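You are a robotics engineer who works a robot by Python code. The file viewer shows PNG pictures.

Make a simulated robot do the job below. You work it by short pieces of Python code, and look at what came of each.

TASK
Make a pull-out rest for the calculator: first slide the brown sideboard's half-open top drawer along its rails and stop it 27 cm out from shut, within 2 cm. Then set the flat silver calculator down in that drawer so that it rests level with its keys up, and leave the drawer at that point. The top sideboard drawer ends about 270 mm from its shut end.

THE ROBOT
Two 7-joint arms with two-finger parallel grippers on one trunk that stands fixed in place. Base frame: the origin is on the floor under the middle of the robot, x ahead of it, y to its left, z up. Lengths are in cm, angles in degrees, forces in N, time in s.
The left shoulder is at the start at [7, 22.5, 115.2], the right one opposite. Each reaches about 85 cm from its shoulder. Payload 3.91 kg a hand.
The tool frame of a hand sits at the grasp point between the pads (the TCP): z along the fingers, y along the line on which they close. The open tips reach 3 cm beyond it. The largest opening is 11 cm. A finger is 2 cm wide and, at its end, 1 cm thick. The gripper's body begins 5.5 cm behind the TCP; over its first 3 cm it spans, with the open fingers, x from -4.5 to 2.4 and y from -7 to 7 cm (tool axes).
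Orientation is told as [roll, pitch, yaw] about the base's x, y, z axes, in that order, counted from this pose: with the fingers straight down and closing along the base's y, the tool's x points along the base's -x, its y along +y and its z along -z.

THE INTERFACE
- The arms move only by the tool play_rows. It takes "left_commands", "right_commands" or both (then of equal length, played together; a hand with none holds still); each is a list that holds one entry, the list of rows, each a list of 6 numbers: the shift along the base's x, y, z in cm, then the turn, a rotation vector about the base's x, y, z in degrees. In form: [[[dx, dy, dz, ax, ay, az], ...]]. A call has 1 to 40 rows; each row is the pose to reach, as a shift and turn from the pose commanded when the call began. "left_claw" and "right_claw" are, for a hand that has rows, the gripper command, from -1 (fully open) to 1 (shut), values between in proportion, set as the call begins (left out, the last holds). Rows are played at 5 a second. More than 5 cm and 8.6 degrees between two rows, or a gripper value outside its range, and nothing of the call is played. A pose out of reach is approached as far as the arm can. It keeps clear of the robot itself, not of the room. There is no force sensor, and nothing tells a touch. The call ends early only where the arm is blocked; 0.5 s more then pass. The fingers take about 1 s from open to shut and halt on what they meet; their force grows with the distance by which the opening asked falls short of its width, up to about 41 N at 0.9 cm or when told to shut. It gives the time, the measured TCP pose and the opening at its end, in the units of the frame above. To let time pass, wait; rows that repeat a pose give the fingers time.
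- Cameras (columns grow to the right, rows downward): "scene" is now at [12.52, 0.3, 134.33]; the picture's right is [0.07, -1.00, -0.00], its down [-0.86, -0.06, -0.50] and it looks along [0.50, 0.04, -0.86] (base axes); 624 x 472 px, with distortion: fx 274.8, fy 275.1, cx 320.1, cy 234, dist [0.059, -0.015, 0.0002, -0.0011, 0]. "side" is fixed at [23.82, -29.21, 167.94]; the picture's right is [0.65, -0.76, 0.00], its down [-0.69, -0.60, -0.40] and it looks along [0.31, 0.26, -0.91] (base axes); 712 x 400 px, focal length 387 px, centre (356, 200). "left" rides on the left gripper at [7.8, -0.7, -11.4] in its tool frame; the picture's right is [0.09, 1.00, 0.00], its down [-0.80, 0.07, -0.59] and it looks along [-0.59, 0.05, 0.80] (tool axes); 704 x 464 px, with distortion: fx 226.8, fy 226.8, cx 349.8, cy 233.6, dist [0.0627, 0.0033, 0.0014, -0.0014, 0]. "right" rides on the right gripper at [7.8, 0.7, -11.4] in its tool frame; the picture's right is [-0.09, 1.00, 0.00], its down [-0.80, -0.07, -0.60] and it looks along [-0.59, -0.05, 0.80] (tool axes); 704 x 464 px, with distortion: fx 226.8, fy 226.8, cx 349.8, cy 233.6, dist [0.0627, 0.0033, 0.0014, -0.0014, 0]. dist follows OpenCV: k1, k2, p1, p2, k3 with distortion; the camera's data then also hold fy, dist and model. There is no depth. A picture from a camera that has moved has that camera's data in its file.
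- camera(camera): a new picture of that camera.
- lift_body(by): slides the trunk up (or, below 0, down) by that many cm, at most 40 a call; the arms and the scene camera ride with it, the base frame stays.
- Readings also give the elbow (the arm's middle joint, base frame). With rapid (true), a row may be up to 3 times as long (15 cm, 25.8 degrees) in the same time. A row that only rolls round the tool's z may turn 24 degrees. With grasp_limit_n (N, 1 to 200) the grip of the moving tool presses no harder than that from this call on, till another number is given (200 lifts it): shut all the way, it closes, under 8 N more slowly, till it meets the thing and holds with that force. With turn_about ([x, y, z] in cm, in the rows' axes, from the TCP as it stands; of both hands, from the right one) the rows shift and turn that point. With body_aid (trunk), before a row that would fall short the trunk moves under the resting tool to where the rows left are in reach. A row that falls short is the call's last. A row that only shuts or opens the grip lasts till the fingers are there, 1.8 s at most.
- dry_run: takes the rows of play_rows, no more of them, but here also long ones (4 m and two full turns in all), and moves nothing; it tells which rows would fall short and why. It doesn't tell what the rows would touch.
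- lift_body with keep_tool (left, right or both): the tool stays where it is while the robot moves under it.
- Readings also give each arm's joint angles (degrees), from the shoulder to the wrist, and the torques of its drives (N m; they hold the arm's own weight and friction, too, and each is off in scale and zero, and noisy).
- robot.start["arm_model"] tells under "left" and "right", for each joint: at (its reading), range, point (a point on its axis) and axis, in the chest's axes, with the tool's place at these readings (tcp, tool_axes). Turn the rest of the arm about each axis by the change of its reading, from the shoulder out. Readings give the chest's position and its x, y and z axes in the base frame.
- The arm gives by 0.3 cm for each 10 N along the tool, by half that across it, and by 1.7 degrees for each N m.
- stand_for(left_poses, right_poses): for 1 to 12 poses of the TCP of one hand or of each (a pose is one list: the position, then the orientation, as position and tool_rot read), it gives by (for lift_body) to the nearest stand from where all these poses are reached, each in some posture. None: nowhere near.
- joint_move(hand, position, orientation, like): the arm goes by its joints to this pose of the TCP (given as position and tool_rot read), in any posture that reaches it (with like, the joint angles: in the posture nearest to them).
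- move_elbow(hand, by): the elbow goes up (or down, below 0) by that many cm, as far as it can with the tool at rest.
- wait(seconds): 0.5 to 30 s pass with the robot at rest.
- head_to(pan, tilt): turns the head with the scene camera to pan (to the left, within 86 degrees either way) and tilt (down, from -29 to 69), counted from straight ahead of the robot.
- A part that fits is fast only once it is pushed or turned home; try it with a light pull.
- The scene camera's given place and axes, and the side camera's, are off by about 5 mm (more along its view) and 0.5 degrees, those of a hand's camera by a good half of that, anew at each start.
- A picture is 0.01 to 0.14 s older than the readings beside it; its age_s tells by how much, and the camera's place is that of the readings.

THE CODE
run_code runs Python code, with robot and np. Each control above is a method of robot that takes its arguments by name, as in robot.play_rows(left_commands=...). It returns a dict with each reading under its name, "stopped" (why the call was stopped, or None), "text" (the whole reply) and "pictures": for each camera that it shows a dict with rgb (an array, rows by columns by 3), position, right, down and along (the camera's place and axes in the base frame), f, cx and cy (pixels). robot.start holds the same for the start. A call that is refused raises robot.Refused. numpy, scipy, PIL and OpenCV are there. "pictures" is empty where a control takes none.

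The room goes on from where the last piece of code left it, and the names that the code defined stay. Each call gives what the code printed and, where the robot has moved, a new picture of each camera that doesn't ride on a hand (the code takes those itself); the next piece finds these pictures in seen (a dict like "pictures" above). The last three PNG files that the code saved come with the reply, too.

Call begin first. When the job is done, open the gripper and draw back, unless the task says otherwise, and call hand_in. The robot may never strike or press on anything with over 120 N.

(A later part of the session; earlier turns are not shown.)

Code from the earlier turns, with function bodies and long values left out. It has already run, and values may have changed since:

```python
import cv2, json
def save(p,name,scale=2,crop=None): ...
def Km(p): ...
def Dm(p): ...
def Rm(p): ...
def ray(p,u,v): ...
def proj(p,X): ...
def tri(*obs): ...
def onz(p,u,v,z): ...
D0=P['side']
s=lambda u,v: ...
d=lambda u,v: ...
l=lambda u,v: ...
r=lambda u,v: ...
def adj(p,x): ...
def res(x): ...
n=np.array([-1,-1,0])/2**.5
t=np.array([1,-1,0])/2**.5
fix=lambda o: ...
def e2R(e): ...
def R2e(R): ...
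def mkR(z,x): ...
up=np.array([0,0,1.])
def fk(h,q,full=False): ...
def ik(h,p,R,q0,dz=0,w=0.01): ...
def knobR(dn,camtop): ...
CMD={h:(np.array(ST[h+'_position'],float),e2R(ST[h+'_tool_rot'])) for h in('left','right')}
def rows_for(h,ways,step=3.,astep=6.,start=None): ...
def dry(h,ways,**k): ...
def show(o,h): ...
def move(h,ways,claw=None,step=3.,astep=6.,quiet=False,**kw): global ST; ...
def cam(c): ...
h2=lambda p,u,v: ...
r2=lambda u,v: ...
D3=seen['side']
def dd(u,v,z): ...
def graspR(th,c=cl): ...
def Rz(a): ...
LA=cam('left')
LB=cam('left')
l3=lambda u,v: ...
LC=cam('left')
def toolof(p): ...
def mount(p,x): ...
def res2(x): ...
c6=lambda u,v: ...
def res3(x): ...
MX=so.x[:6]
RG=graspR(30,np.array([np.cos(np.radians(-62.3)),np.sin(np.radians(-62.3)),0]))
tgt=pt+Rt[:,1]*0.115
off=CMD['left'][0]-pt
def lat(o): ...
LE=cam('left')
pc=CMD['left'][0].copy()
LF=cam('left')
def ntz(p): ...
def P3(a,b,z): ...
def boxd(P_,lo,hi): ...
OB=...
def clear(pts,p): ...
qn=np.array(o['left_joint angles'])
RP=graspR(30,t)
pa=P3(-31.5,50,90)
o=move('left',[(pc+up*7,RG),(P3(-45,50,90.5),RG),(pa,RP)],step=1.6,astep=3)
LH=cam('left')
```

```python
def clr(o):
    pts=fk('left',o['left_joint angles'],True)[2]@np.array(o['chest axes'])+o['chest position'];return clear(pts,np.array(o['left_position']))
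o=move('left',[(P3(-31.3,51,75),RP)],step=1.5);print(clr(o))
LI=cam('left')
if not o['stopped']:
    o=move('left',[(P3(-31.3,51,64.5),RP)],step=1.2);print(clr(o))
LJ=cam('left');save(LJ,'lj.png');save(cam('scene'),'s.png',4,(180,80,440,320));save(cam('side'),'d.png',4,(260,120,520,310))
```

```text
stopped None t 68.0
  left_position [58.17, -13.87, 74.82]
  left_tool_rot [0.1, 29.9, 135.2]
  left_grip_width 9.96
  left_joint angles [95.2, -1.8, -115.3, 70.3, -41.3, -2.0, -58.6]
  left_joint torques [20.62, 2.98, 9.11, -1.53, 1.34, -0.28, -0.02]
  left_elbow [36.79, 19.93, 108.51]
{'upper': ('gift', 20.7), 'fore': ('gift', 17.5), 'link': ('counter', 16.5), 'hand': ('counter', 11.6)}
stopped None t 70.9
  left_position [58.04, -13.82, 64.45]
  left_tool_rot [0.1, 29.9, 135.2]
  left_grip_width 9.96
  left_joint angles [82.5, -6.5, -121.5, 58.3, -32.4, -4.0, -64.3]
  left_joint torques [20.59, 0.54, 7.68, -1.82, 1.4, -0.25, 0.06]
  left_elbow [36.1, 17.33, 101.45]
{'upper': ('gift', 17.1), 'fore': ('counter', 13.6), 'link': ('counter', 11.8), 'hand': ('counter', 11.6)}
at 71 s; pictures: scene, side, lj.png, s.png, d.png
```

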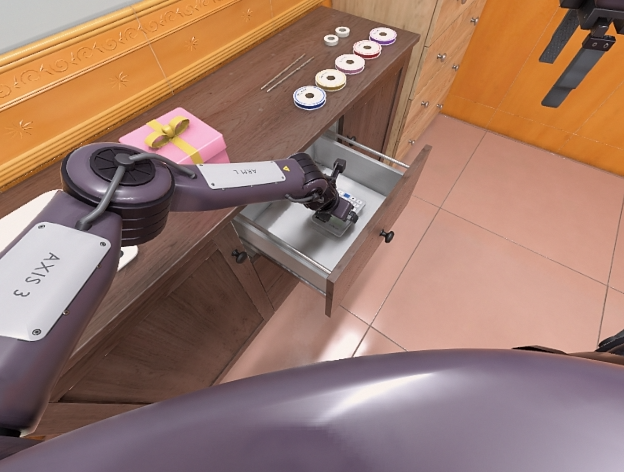

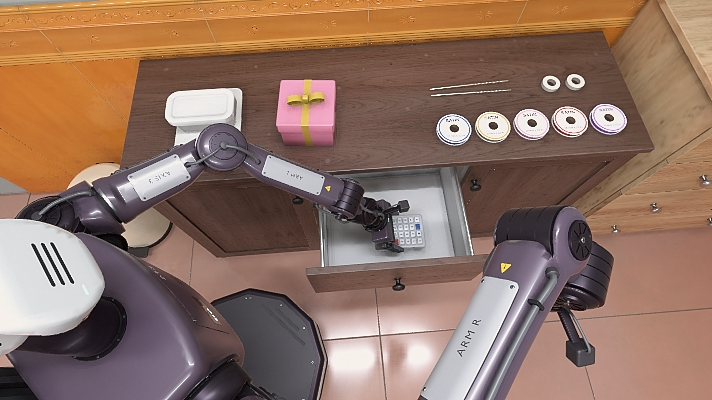

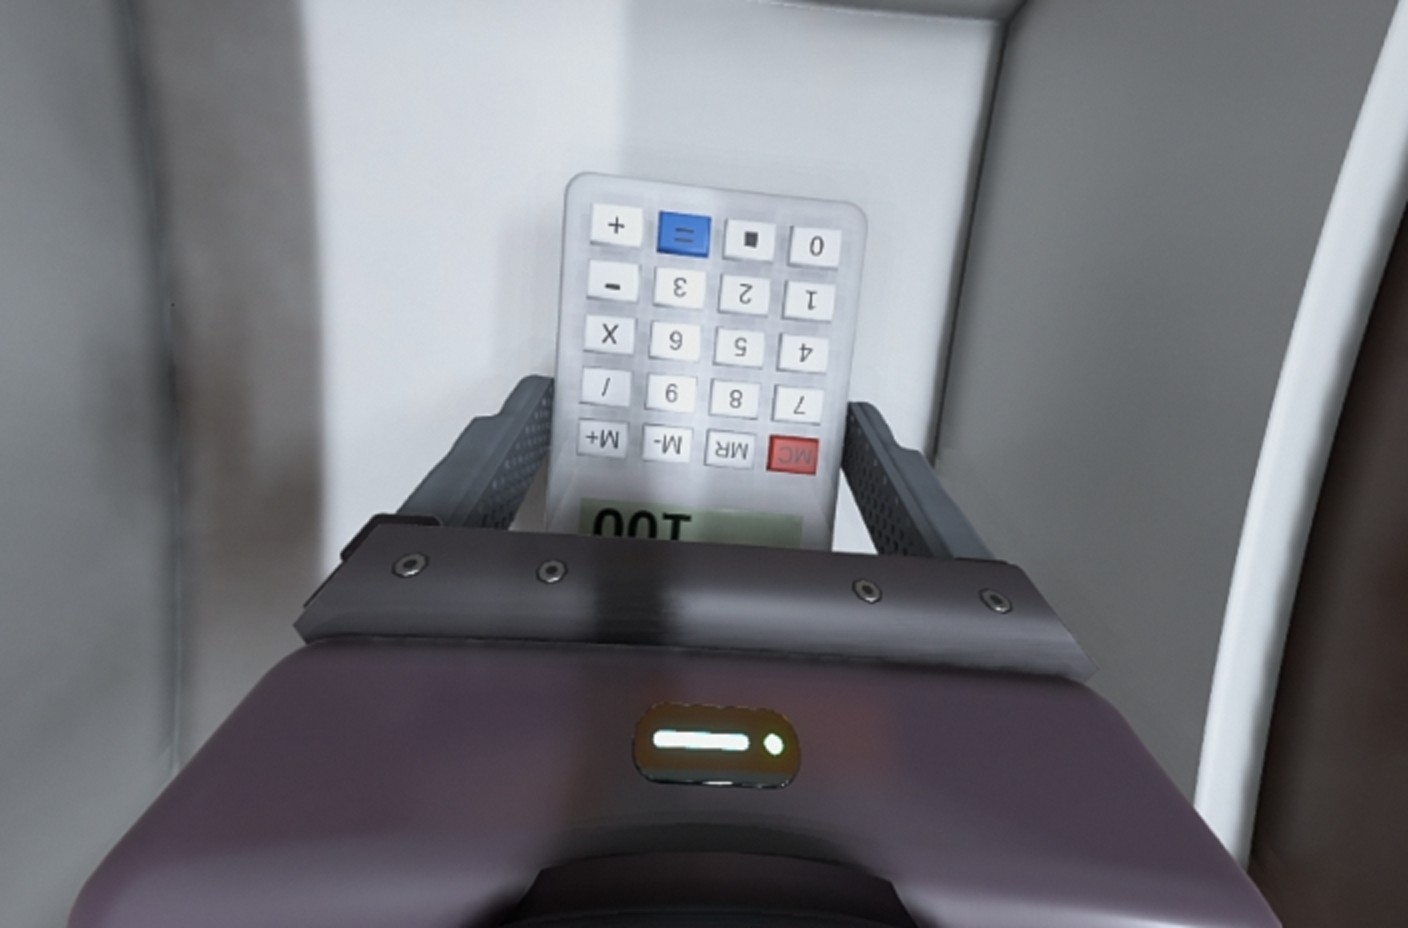

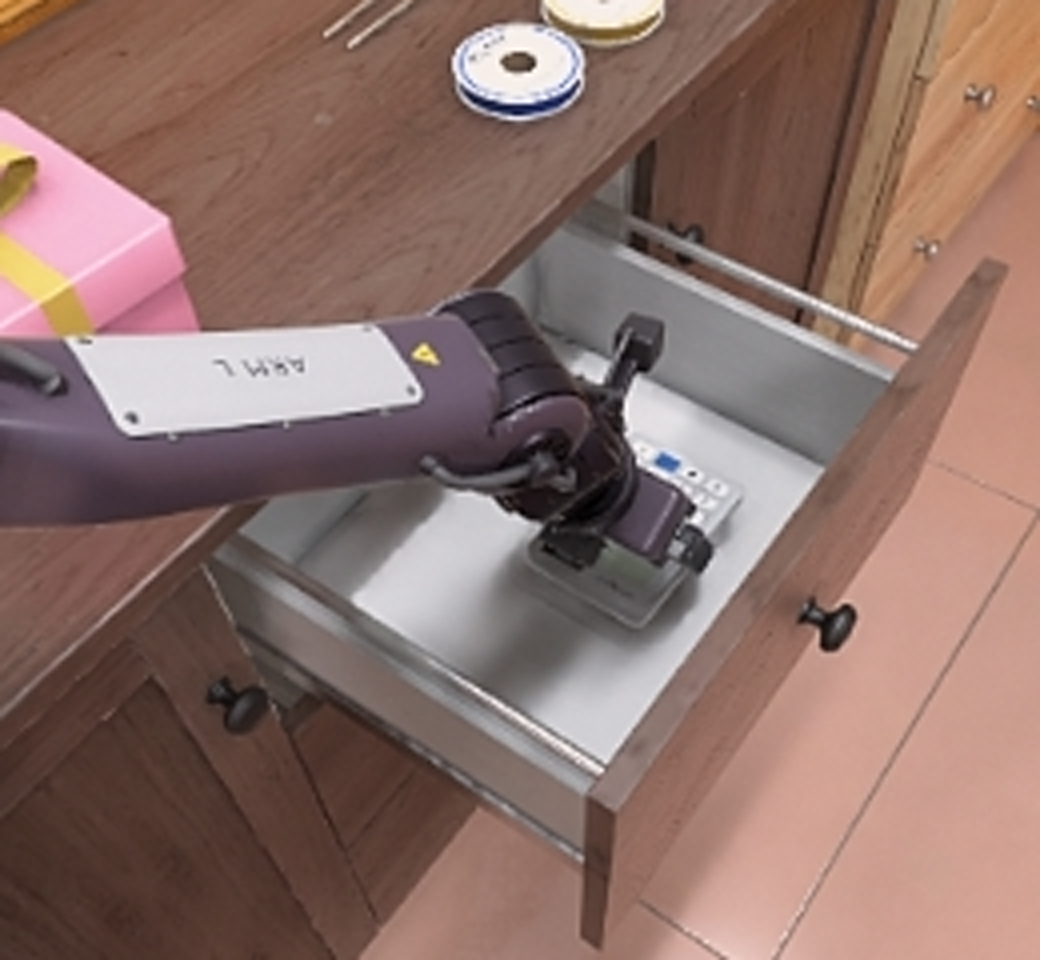

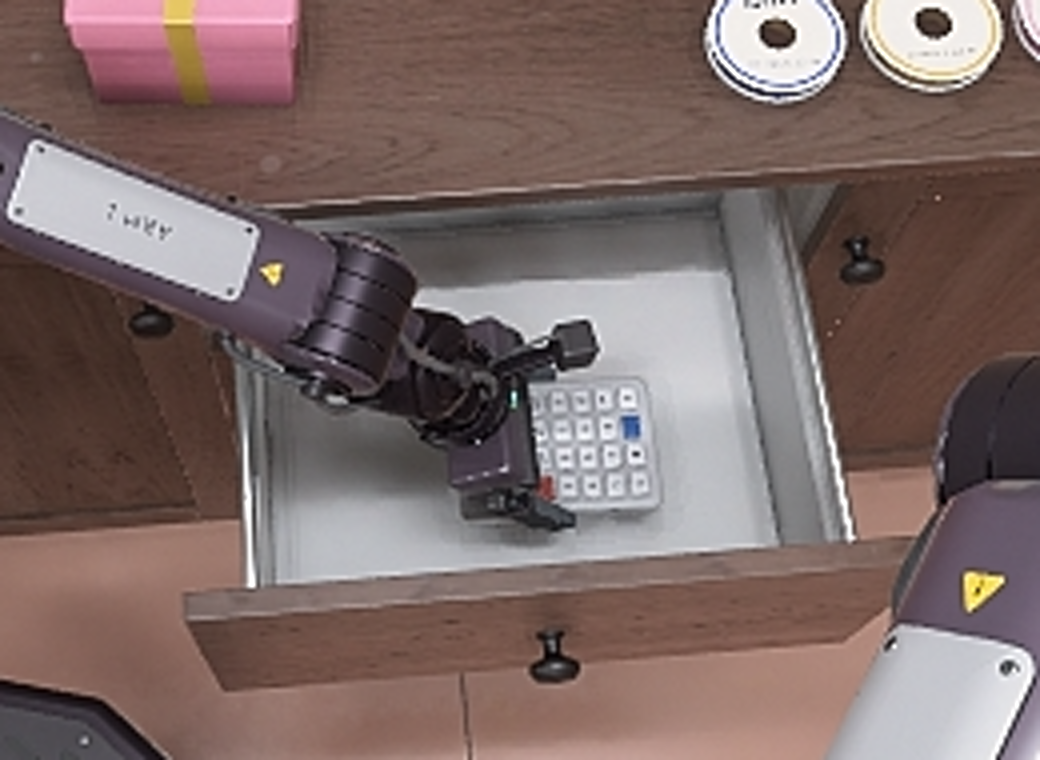

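```python
ob=[h2(LA,885,161),h2(LB,742,203),l3(478,307),h2(LC,982,152),h2(LJ,1006,21)]
Z,e=tri(*[(mount(p,MX),u,v) for p,u,v in ob]);print(ntz(Z),e)
o=move('left',[(P3(-31.3,51,62),RP)],step=.8,quiet=True)
base=np.array(o['left_joint torques']);print(o['left_position'],base)
for z in (61.6,61.2,60.9):
    o=move('left',[(P3(-31.3,51,z),RP)],step=.2,quiet=True)
    tq=np.array(o['left_joint torques']);print(z,o['left_position'],o['left_tool_rot'],tq)
    if base[0]-tq[0]>2.5 or o['left_position'][2]-z>.2: break
LK=cam('left');save(LK,'lk.png',3,(200,50,500,300));save(cam('scene'),'s.png',8,(280,160,400,270))
```

```text
[[-20.38  68.63  57.12]] [[-0.2, 0.3], [-0.2, -0.1], [-0.6, -0.2], [0.2, -0.2], [-0.4, 1.3]]
[58.21, -13.83, 61.98] [20.22  0.05  7.85 -1.06  1.4  -0.31  0.02]
61.6 [57.98, -13.77, 61.46] [0.1, 29.9, 135.2] [20.2   0.48  7.48 -1.37  1.51 -0.29  0.07]
61.2 [58.08, -13.82, 60.97] [0.1, 29.9, 135.2] [19.9  -0.14  7.18 -2.07  1.61 -0.19 -0.09]
60.9 [58.11, -13.82, 60.87] [0.0, 29.8, 135.2] [19.81 -0.44  6.71 -1.52  1.19 -0.11  0.  ]
at 75 s; pictures: scene, side, lk.png, s.png
```

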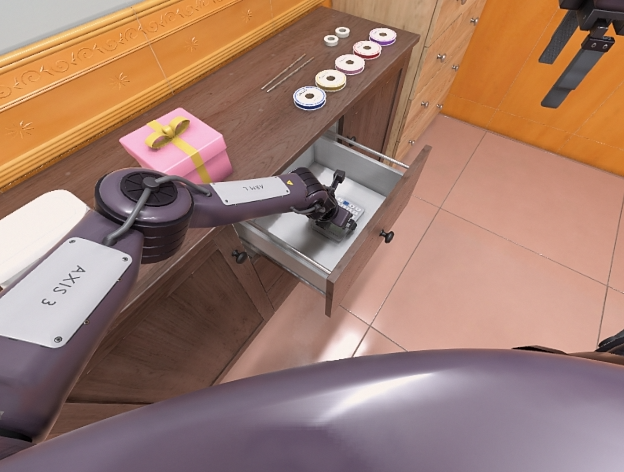

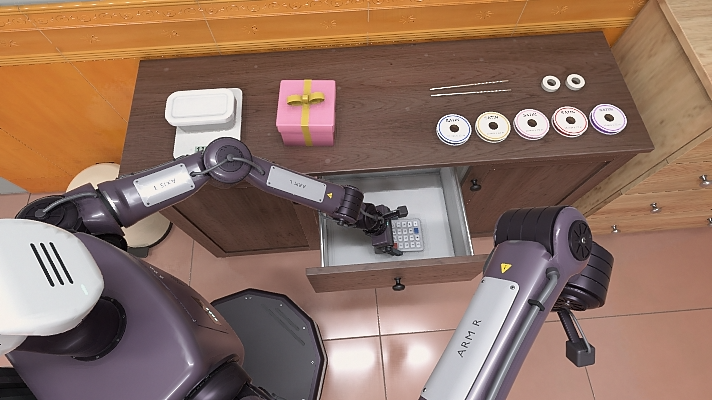

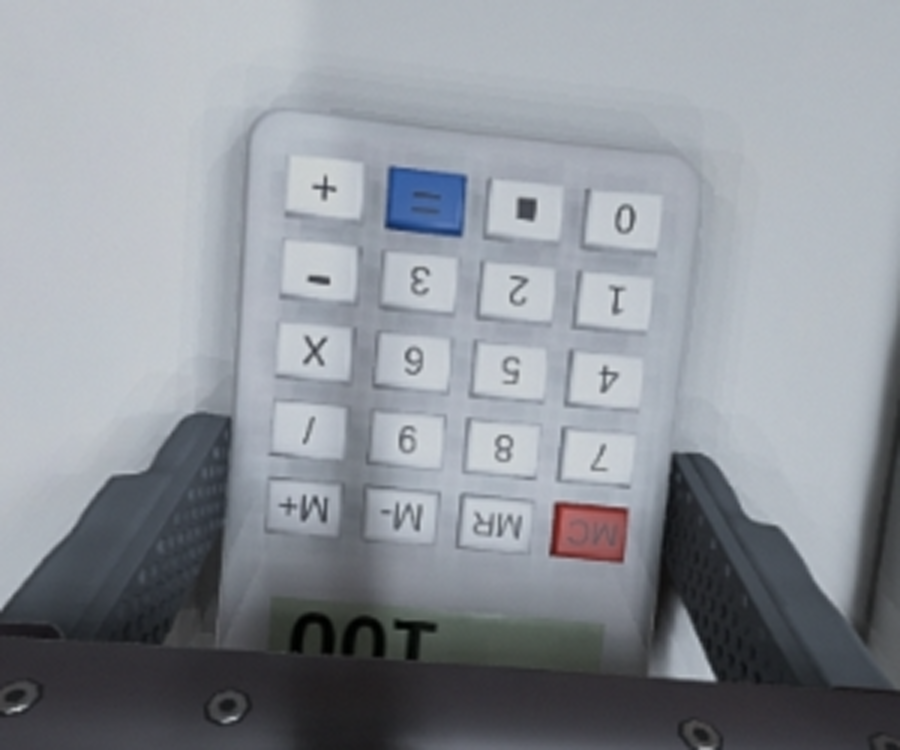

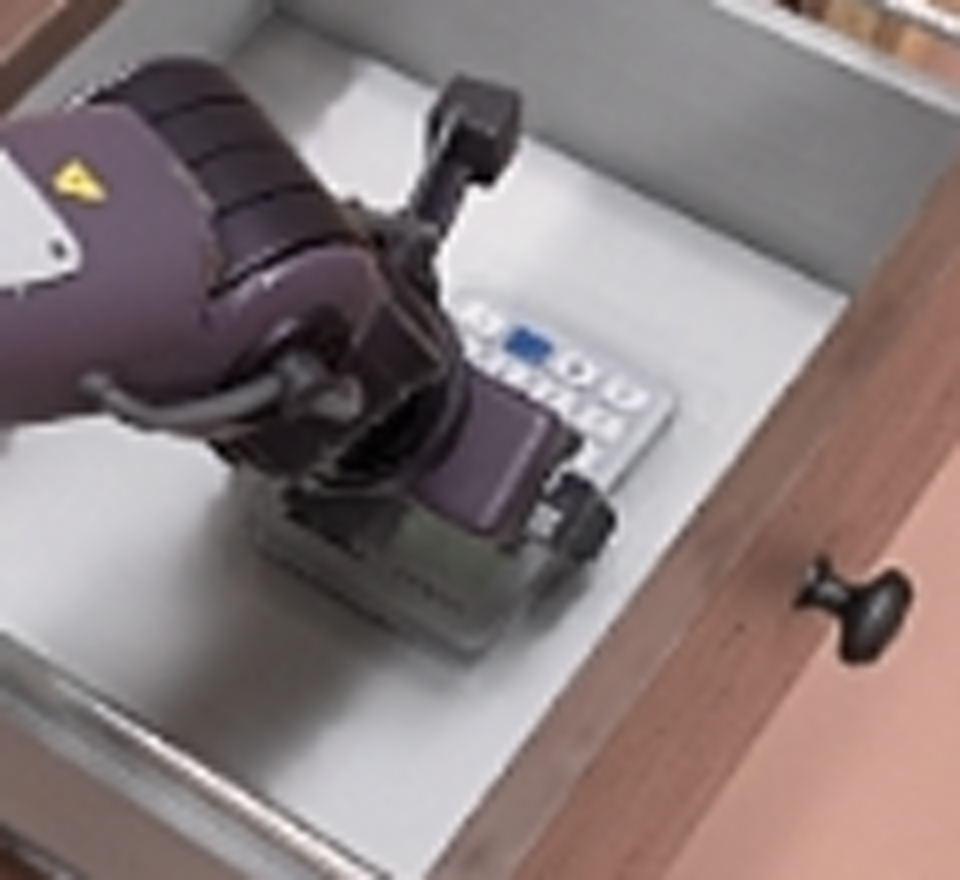

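```python
for z in (60.7,60.5,60.3,60.1):
    o=move('left',[(P3(-31.3,51,z),RP)],step=.2,quiet=True)
    tq=np.array(o['left_joint torques']);print(z,o['left_position'],o['left_tool_rot'],tq)
    if base[0]-tq[0]>2.2 or tq[4]<0.8 or o['left_position'][2]-z>.2: break
LK2=cam('left');save(LK2,'lk.png',3,(200,50,500,300))
```

```text
60.7 [58.08, -13.83, 60.85] [-0.2, 29.9, 134.9] [15.56  0.64  5.29 -1.71  0.88  0.02  0.09]
at 75 s; pictures: scene, side, lk.png
```

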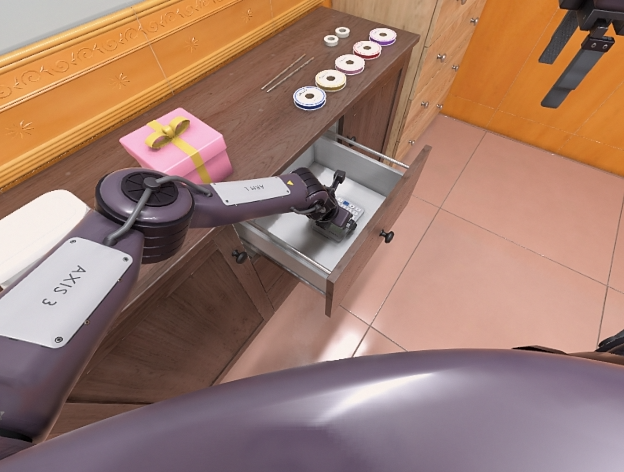

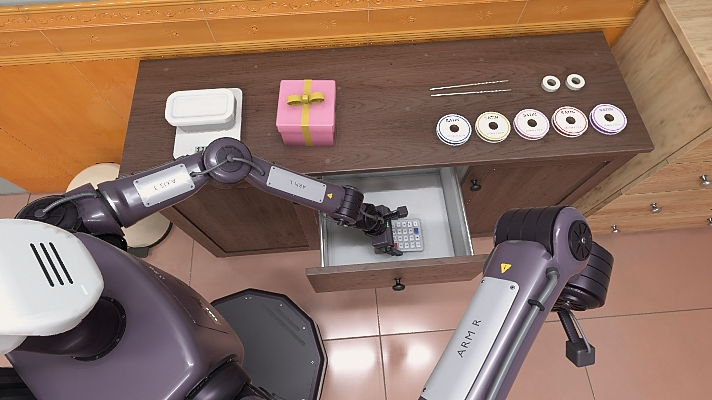

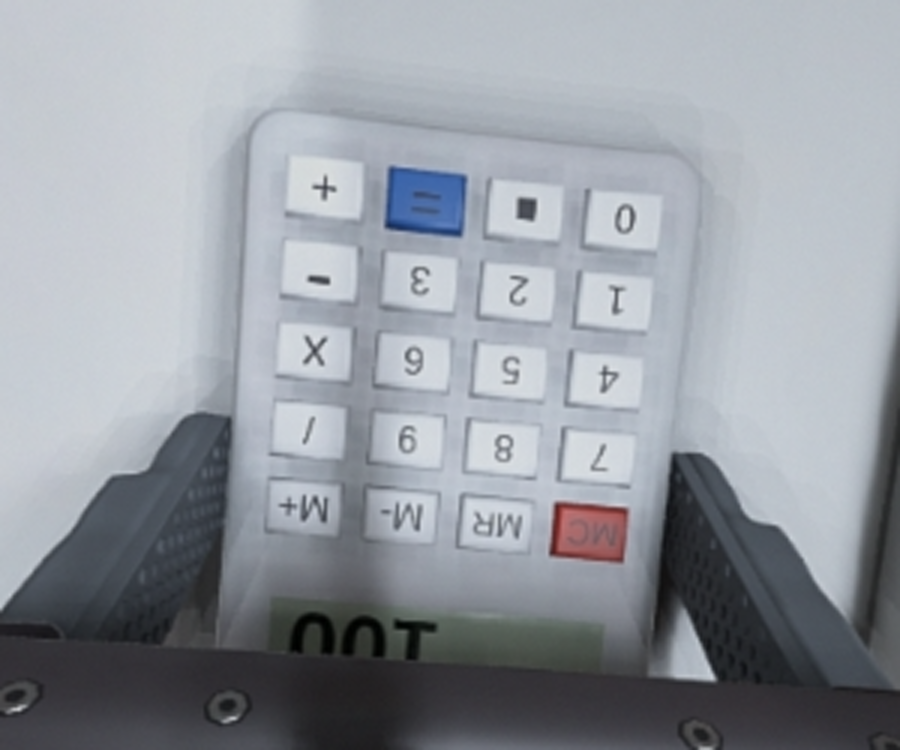

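```python
o=move('left',[(P3(-31.3,51,60.85),RP)],claw=-1,quiet=True)
o=robot.wait(seconds=0.8);show(o,'left')
if o['left_grip_width']>10.8:
    o=move('left',[(P3(-31.3,51,65),RP)],step=.7,quiet=True)
    LM=cam('left');save(LM,'lm.png')
```

```text
stopped None t 76.8
  left_position [58.08, -13.98, 60.73]
  left_tool_rot [-0.2, 29.8, 134.7]
  left_grip_width 11.0
  left_joint angles [76.5, -8.8, -121.8, 51.1, -30.5, -4.2, -68.7]
  left_joint torques [18.69, -0.23, 6.68, -1.75, 1.28, -0.23, 0.0]
  left_elbow [35.09, 16.41, 98.86]
at 78 s; pictures: scene, side, lm.png
```

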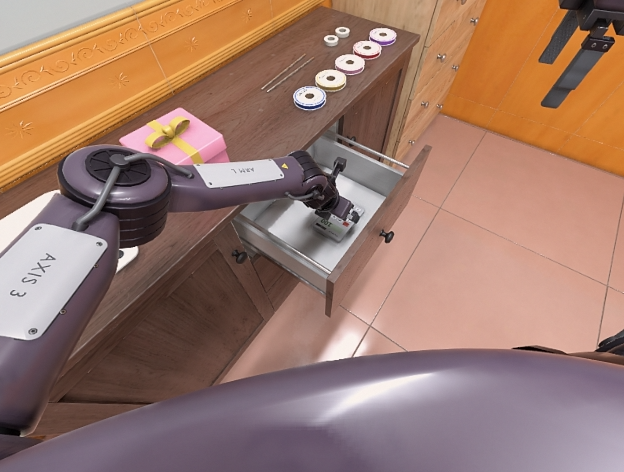

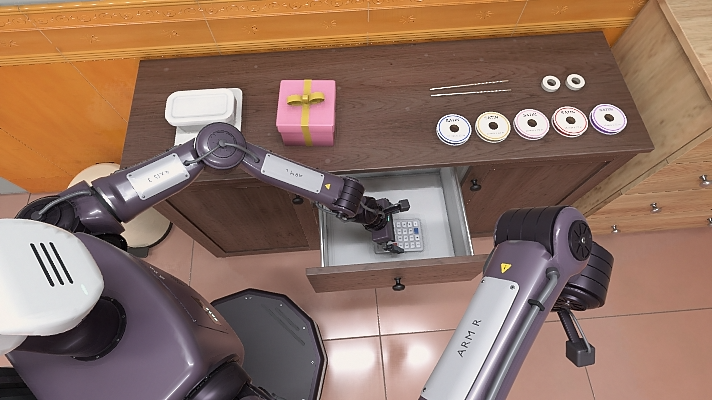

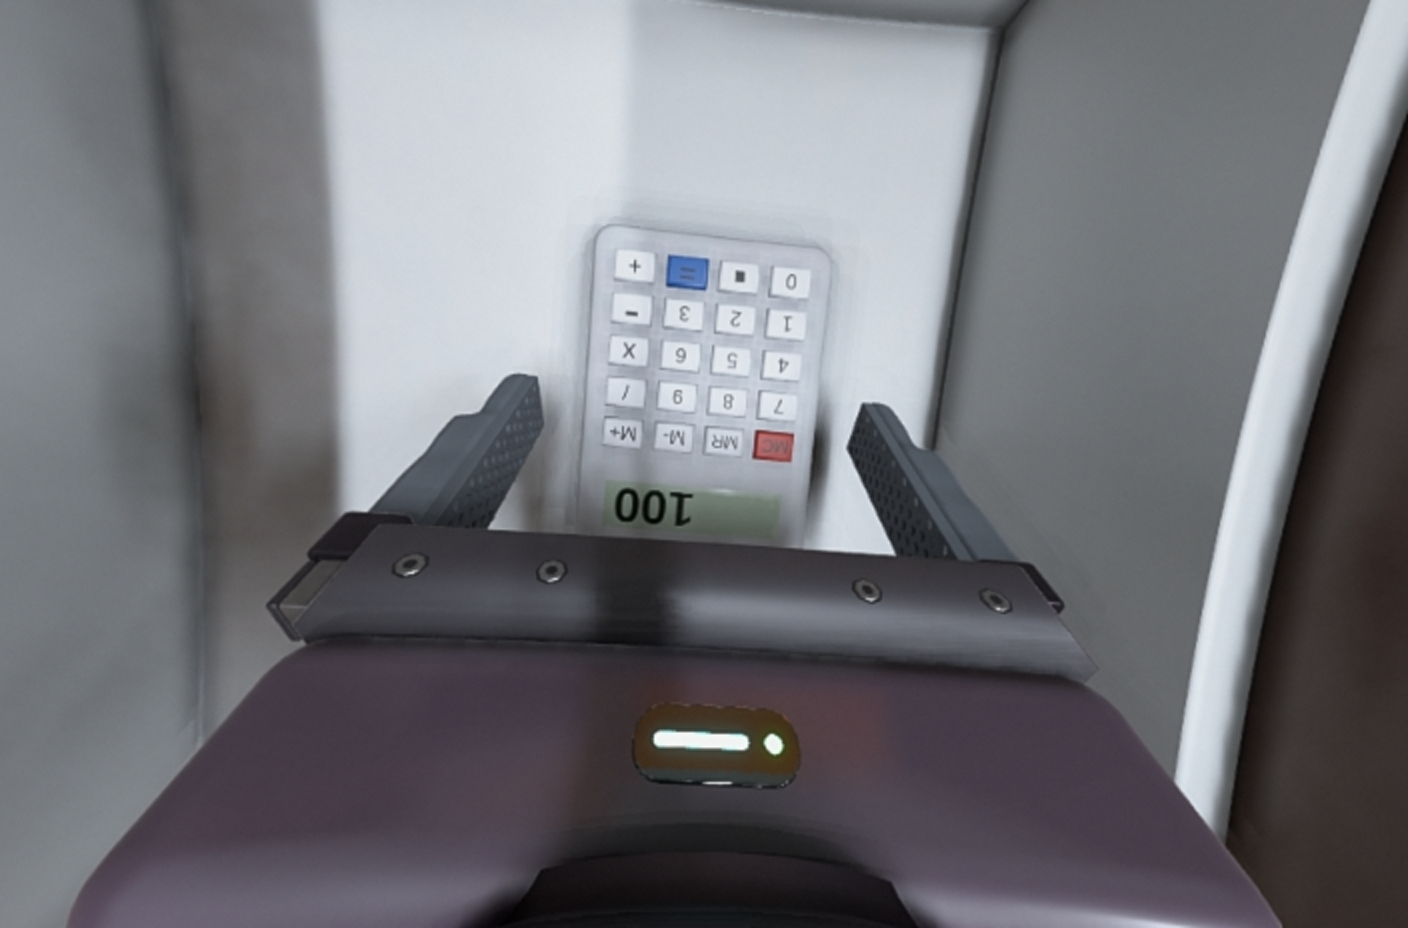

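```python
o=move('left',[(P3(-31.3,51,96),RP)],step=1.8)
LN=cam('left');save(LN,'ln.png')
o=move('left',[(P3(-31.3,36,104),RP)],step=2.5,quiet=True)
o=robot.wait(seconds=2)
DF=cam('side');save(DF,'d.png',5,(290,150,510,305))
from scipy.ndimage import gaussian_filter
def shift(a,b,box):
    g=lambda p:cv2.cvtColor(p['rgb'],cv2.COLOR_RGB2GRAY).astype(np.float32)
    x0,y0,x1,y1=box;T=g(a)[y0:y1,x0:x1];I=g(b)[y0-6:y1+6,x0-6:x1+6]
    r_=cv2.matchTemplate(I,T,cv2.TM_CCOEFF_NORMED);_,mx,_,loc=cv2.minMaxLoc(r_);return loc[0]-6,loc[1]-6,round(mx,2)
print('drawer knob vs after pull',shift(D3,DF,(385,258,412,296)),'front corner',shift(D3,DF,(298,260,325,296)))
print('spools',shift(D0,DF,(432,108,500,148)),'needles',shift(D0,DF,(425,75,515,100)),'gift',shift(D0,DF,(272,120,338,150)),'scale',shift(D0,DF,(170,135,245,163)))
save(cam('scene'),'s.png',2)
```

```text
stopped None t 83.1
  left_position [57.98, -13.88, 95.88]
  left_tool_rot [-0.3, 29.7, 134.7]
  left_grip_width 11.0
  left_joint angles [113.6, 0.9, -99.7, 71.5, -61.5, 10.6, -57.6]
  left_joint torques [18.29, 4.87, 8.36, -2.72, 1.23, -0.38, 0.01]
  left_elbow [34.5, 21.04, 118.03]
drawer knob vs after pull (0, 0, 1.0) front corner (0, 0, 0.98)
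spools (0, 0, 1.0) needles (0, 0, 1.0) gift (-6, -6, 0.24) scale (0, 0, 0.68)
at 87 s; pictures: scene, side, ln.png, d.png, s.png
```

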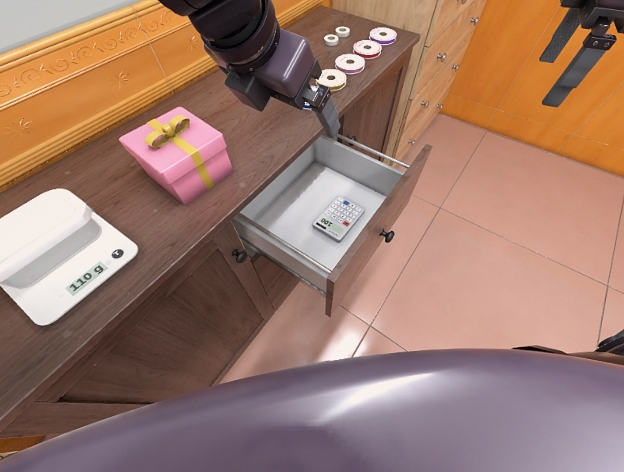

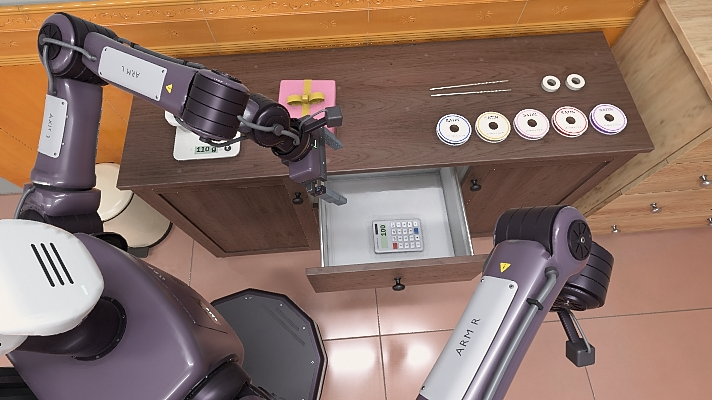

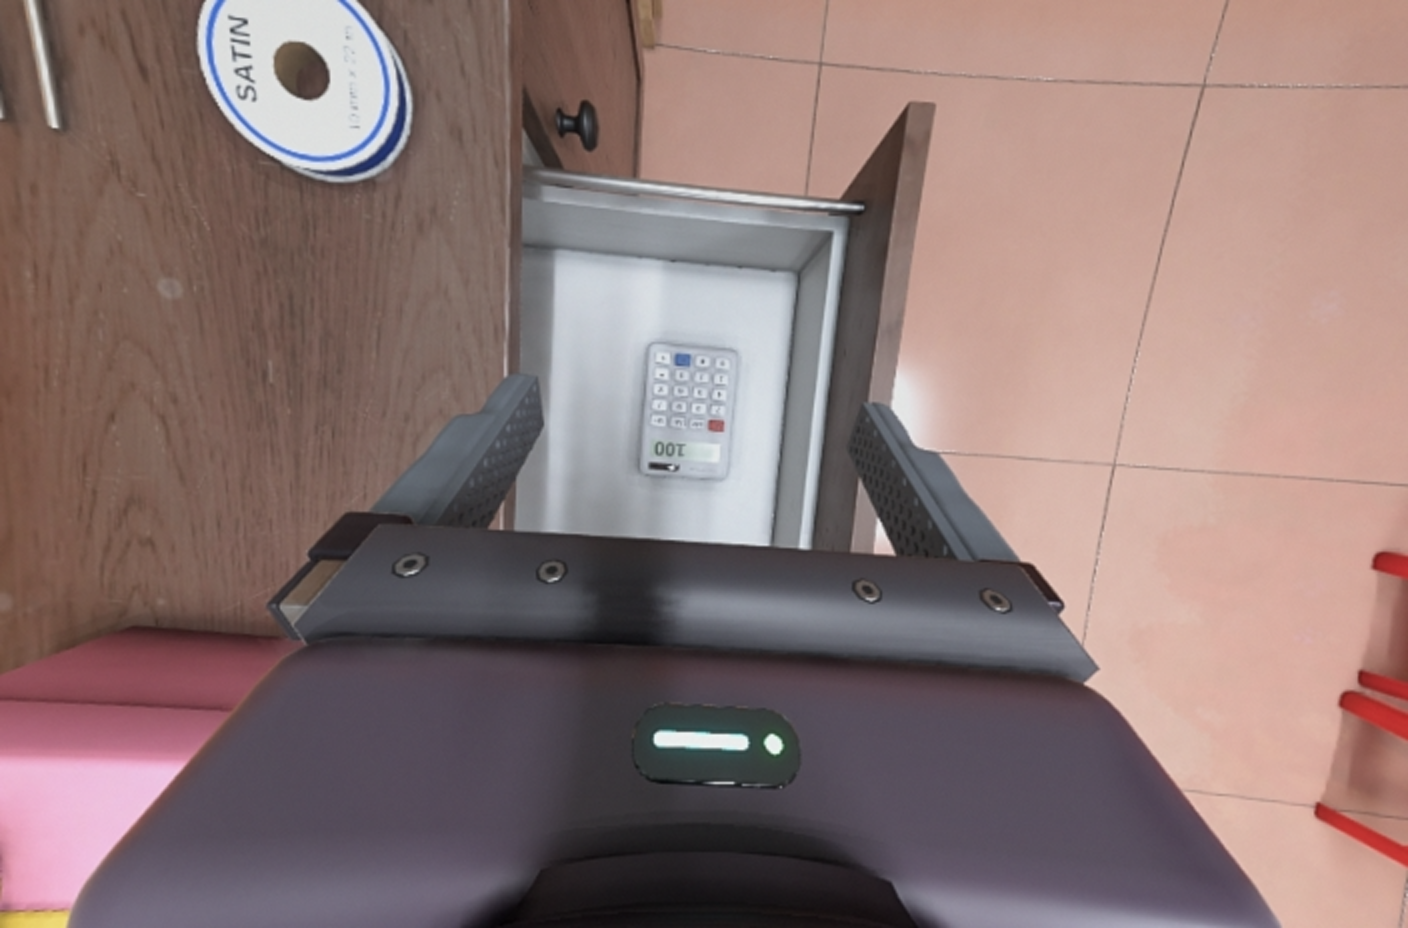

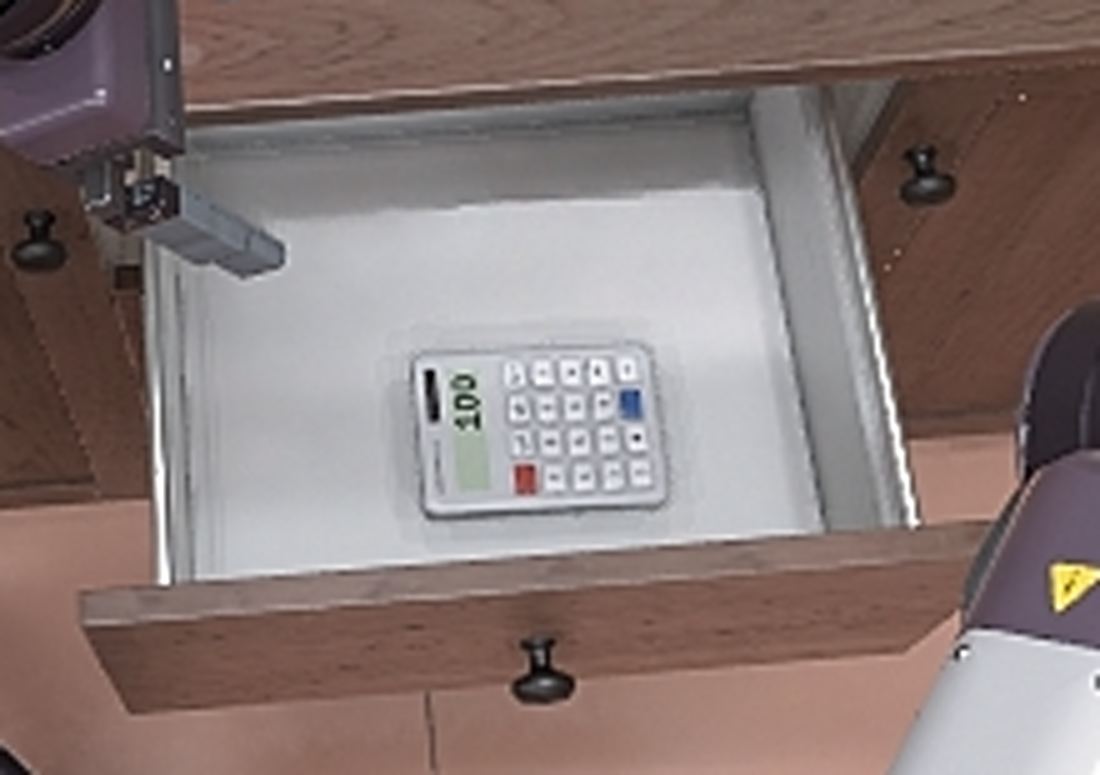

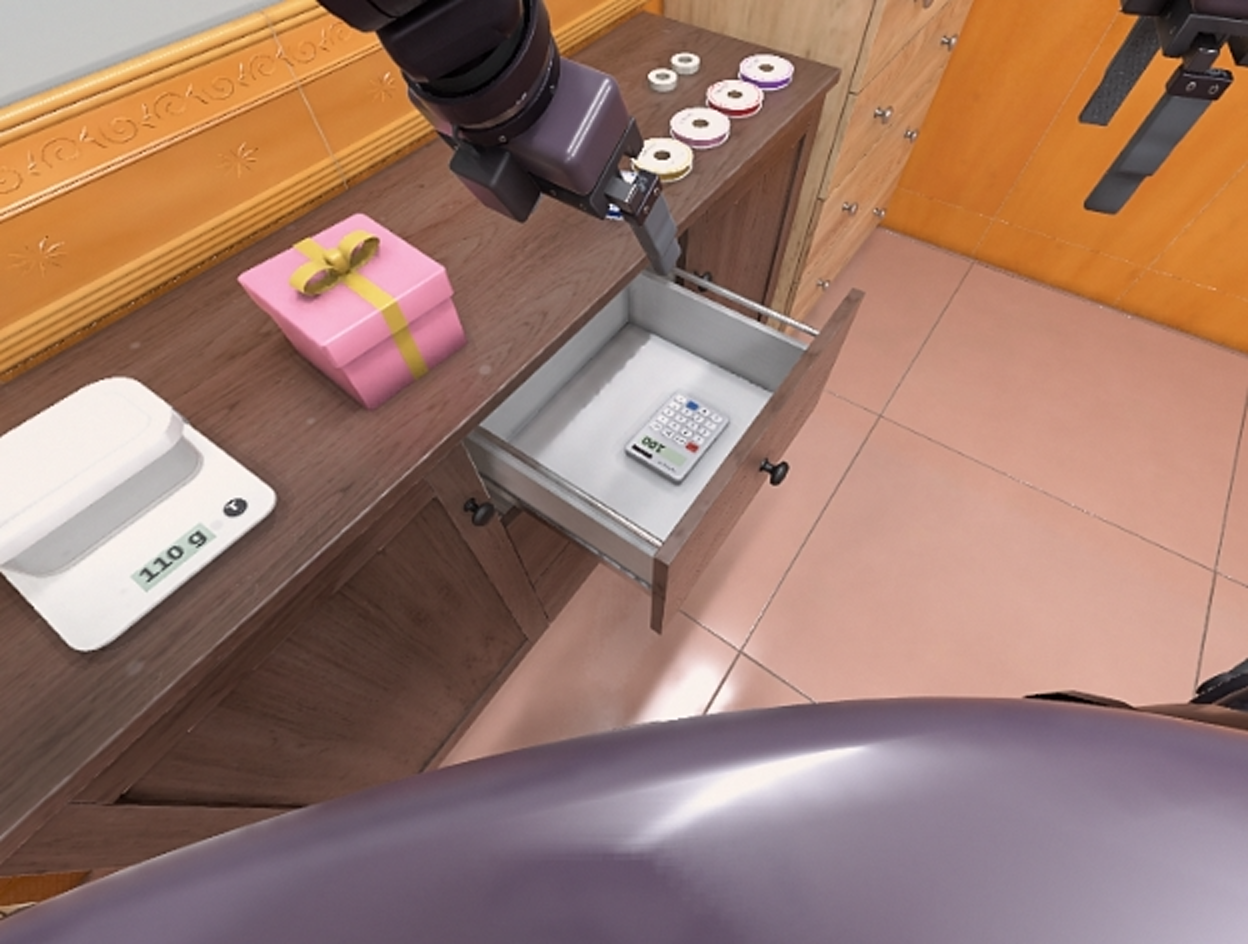

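Request:
hand_in()

```text
Handed in.
```

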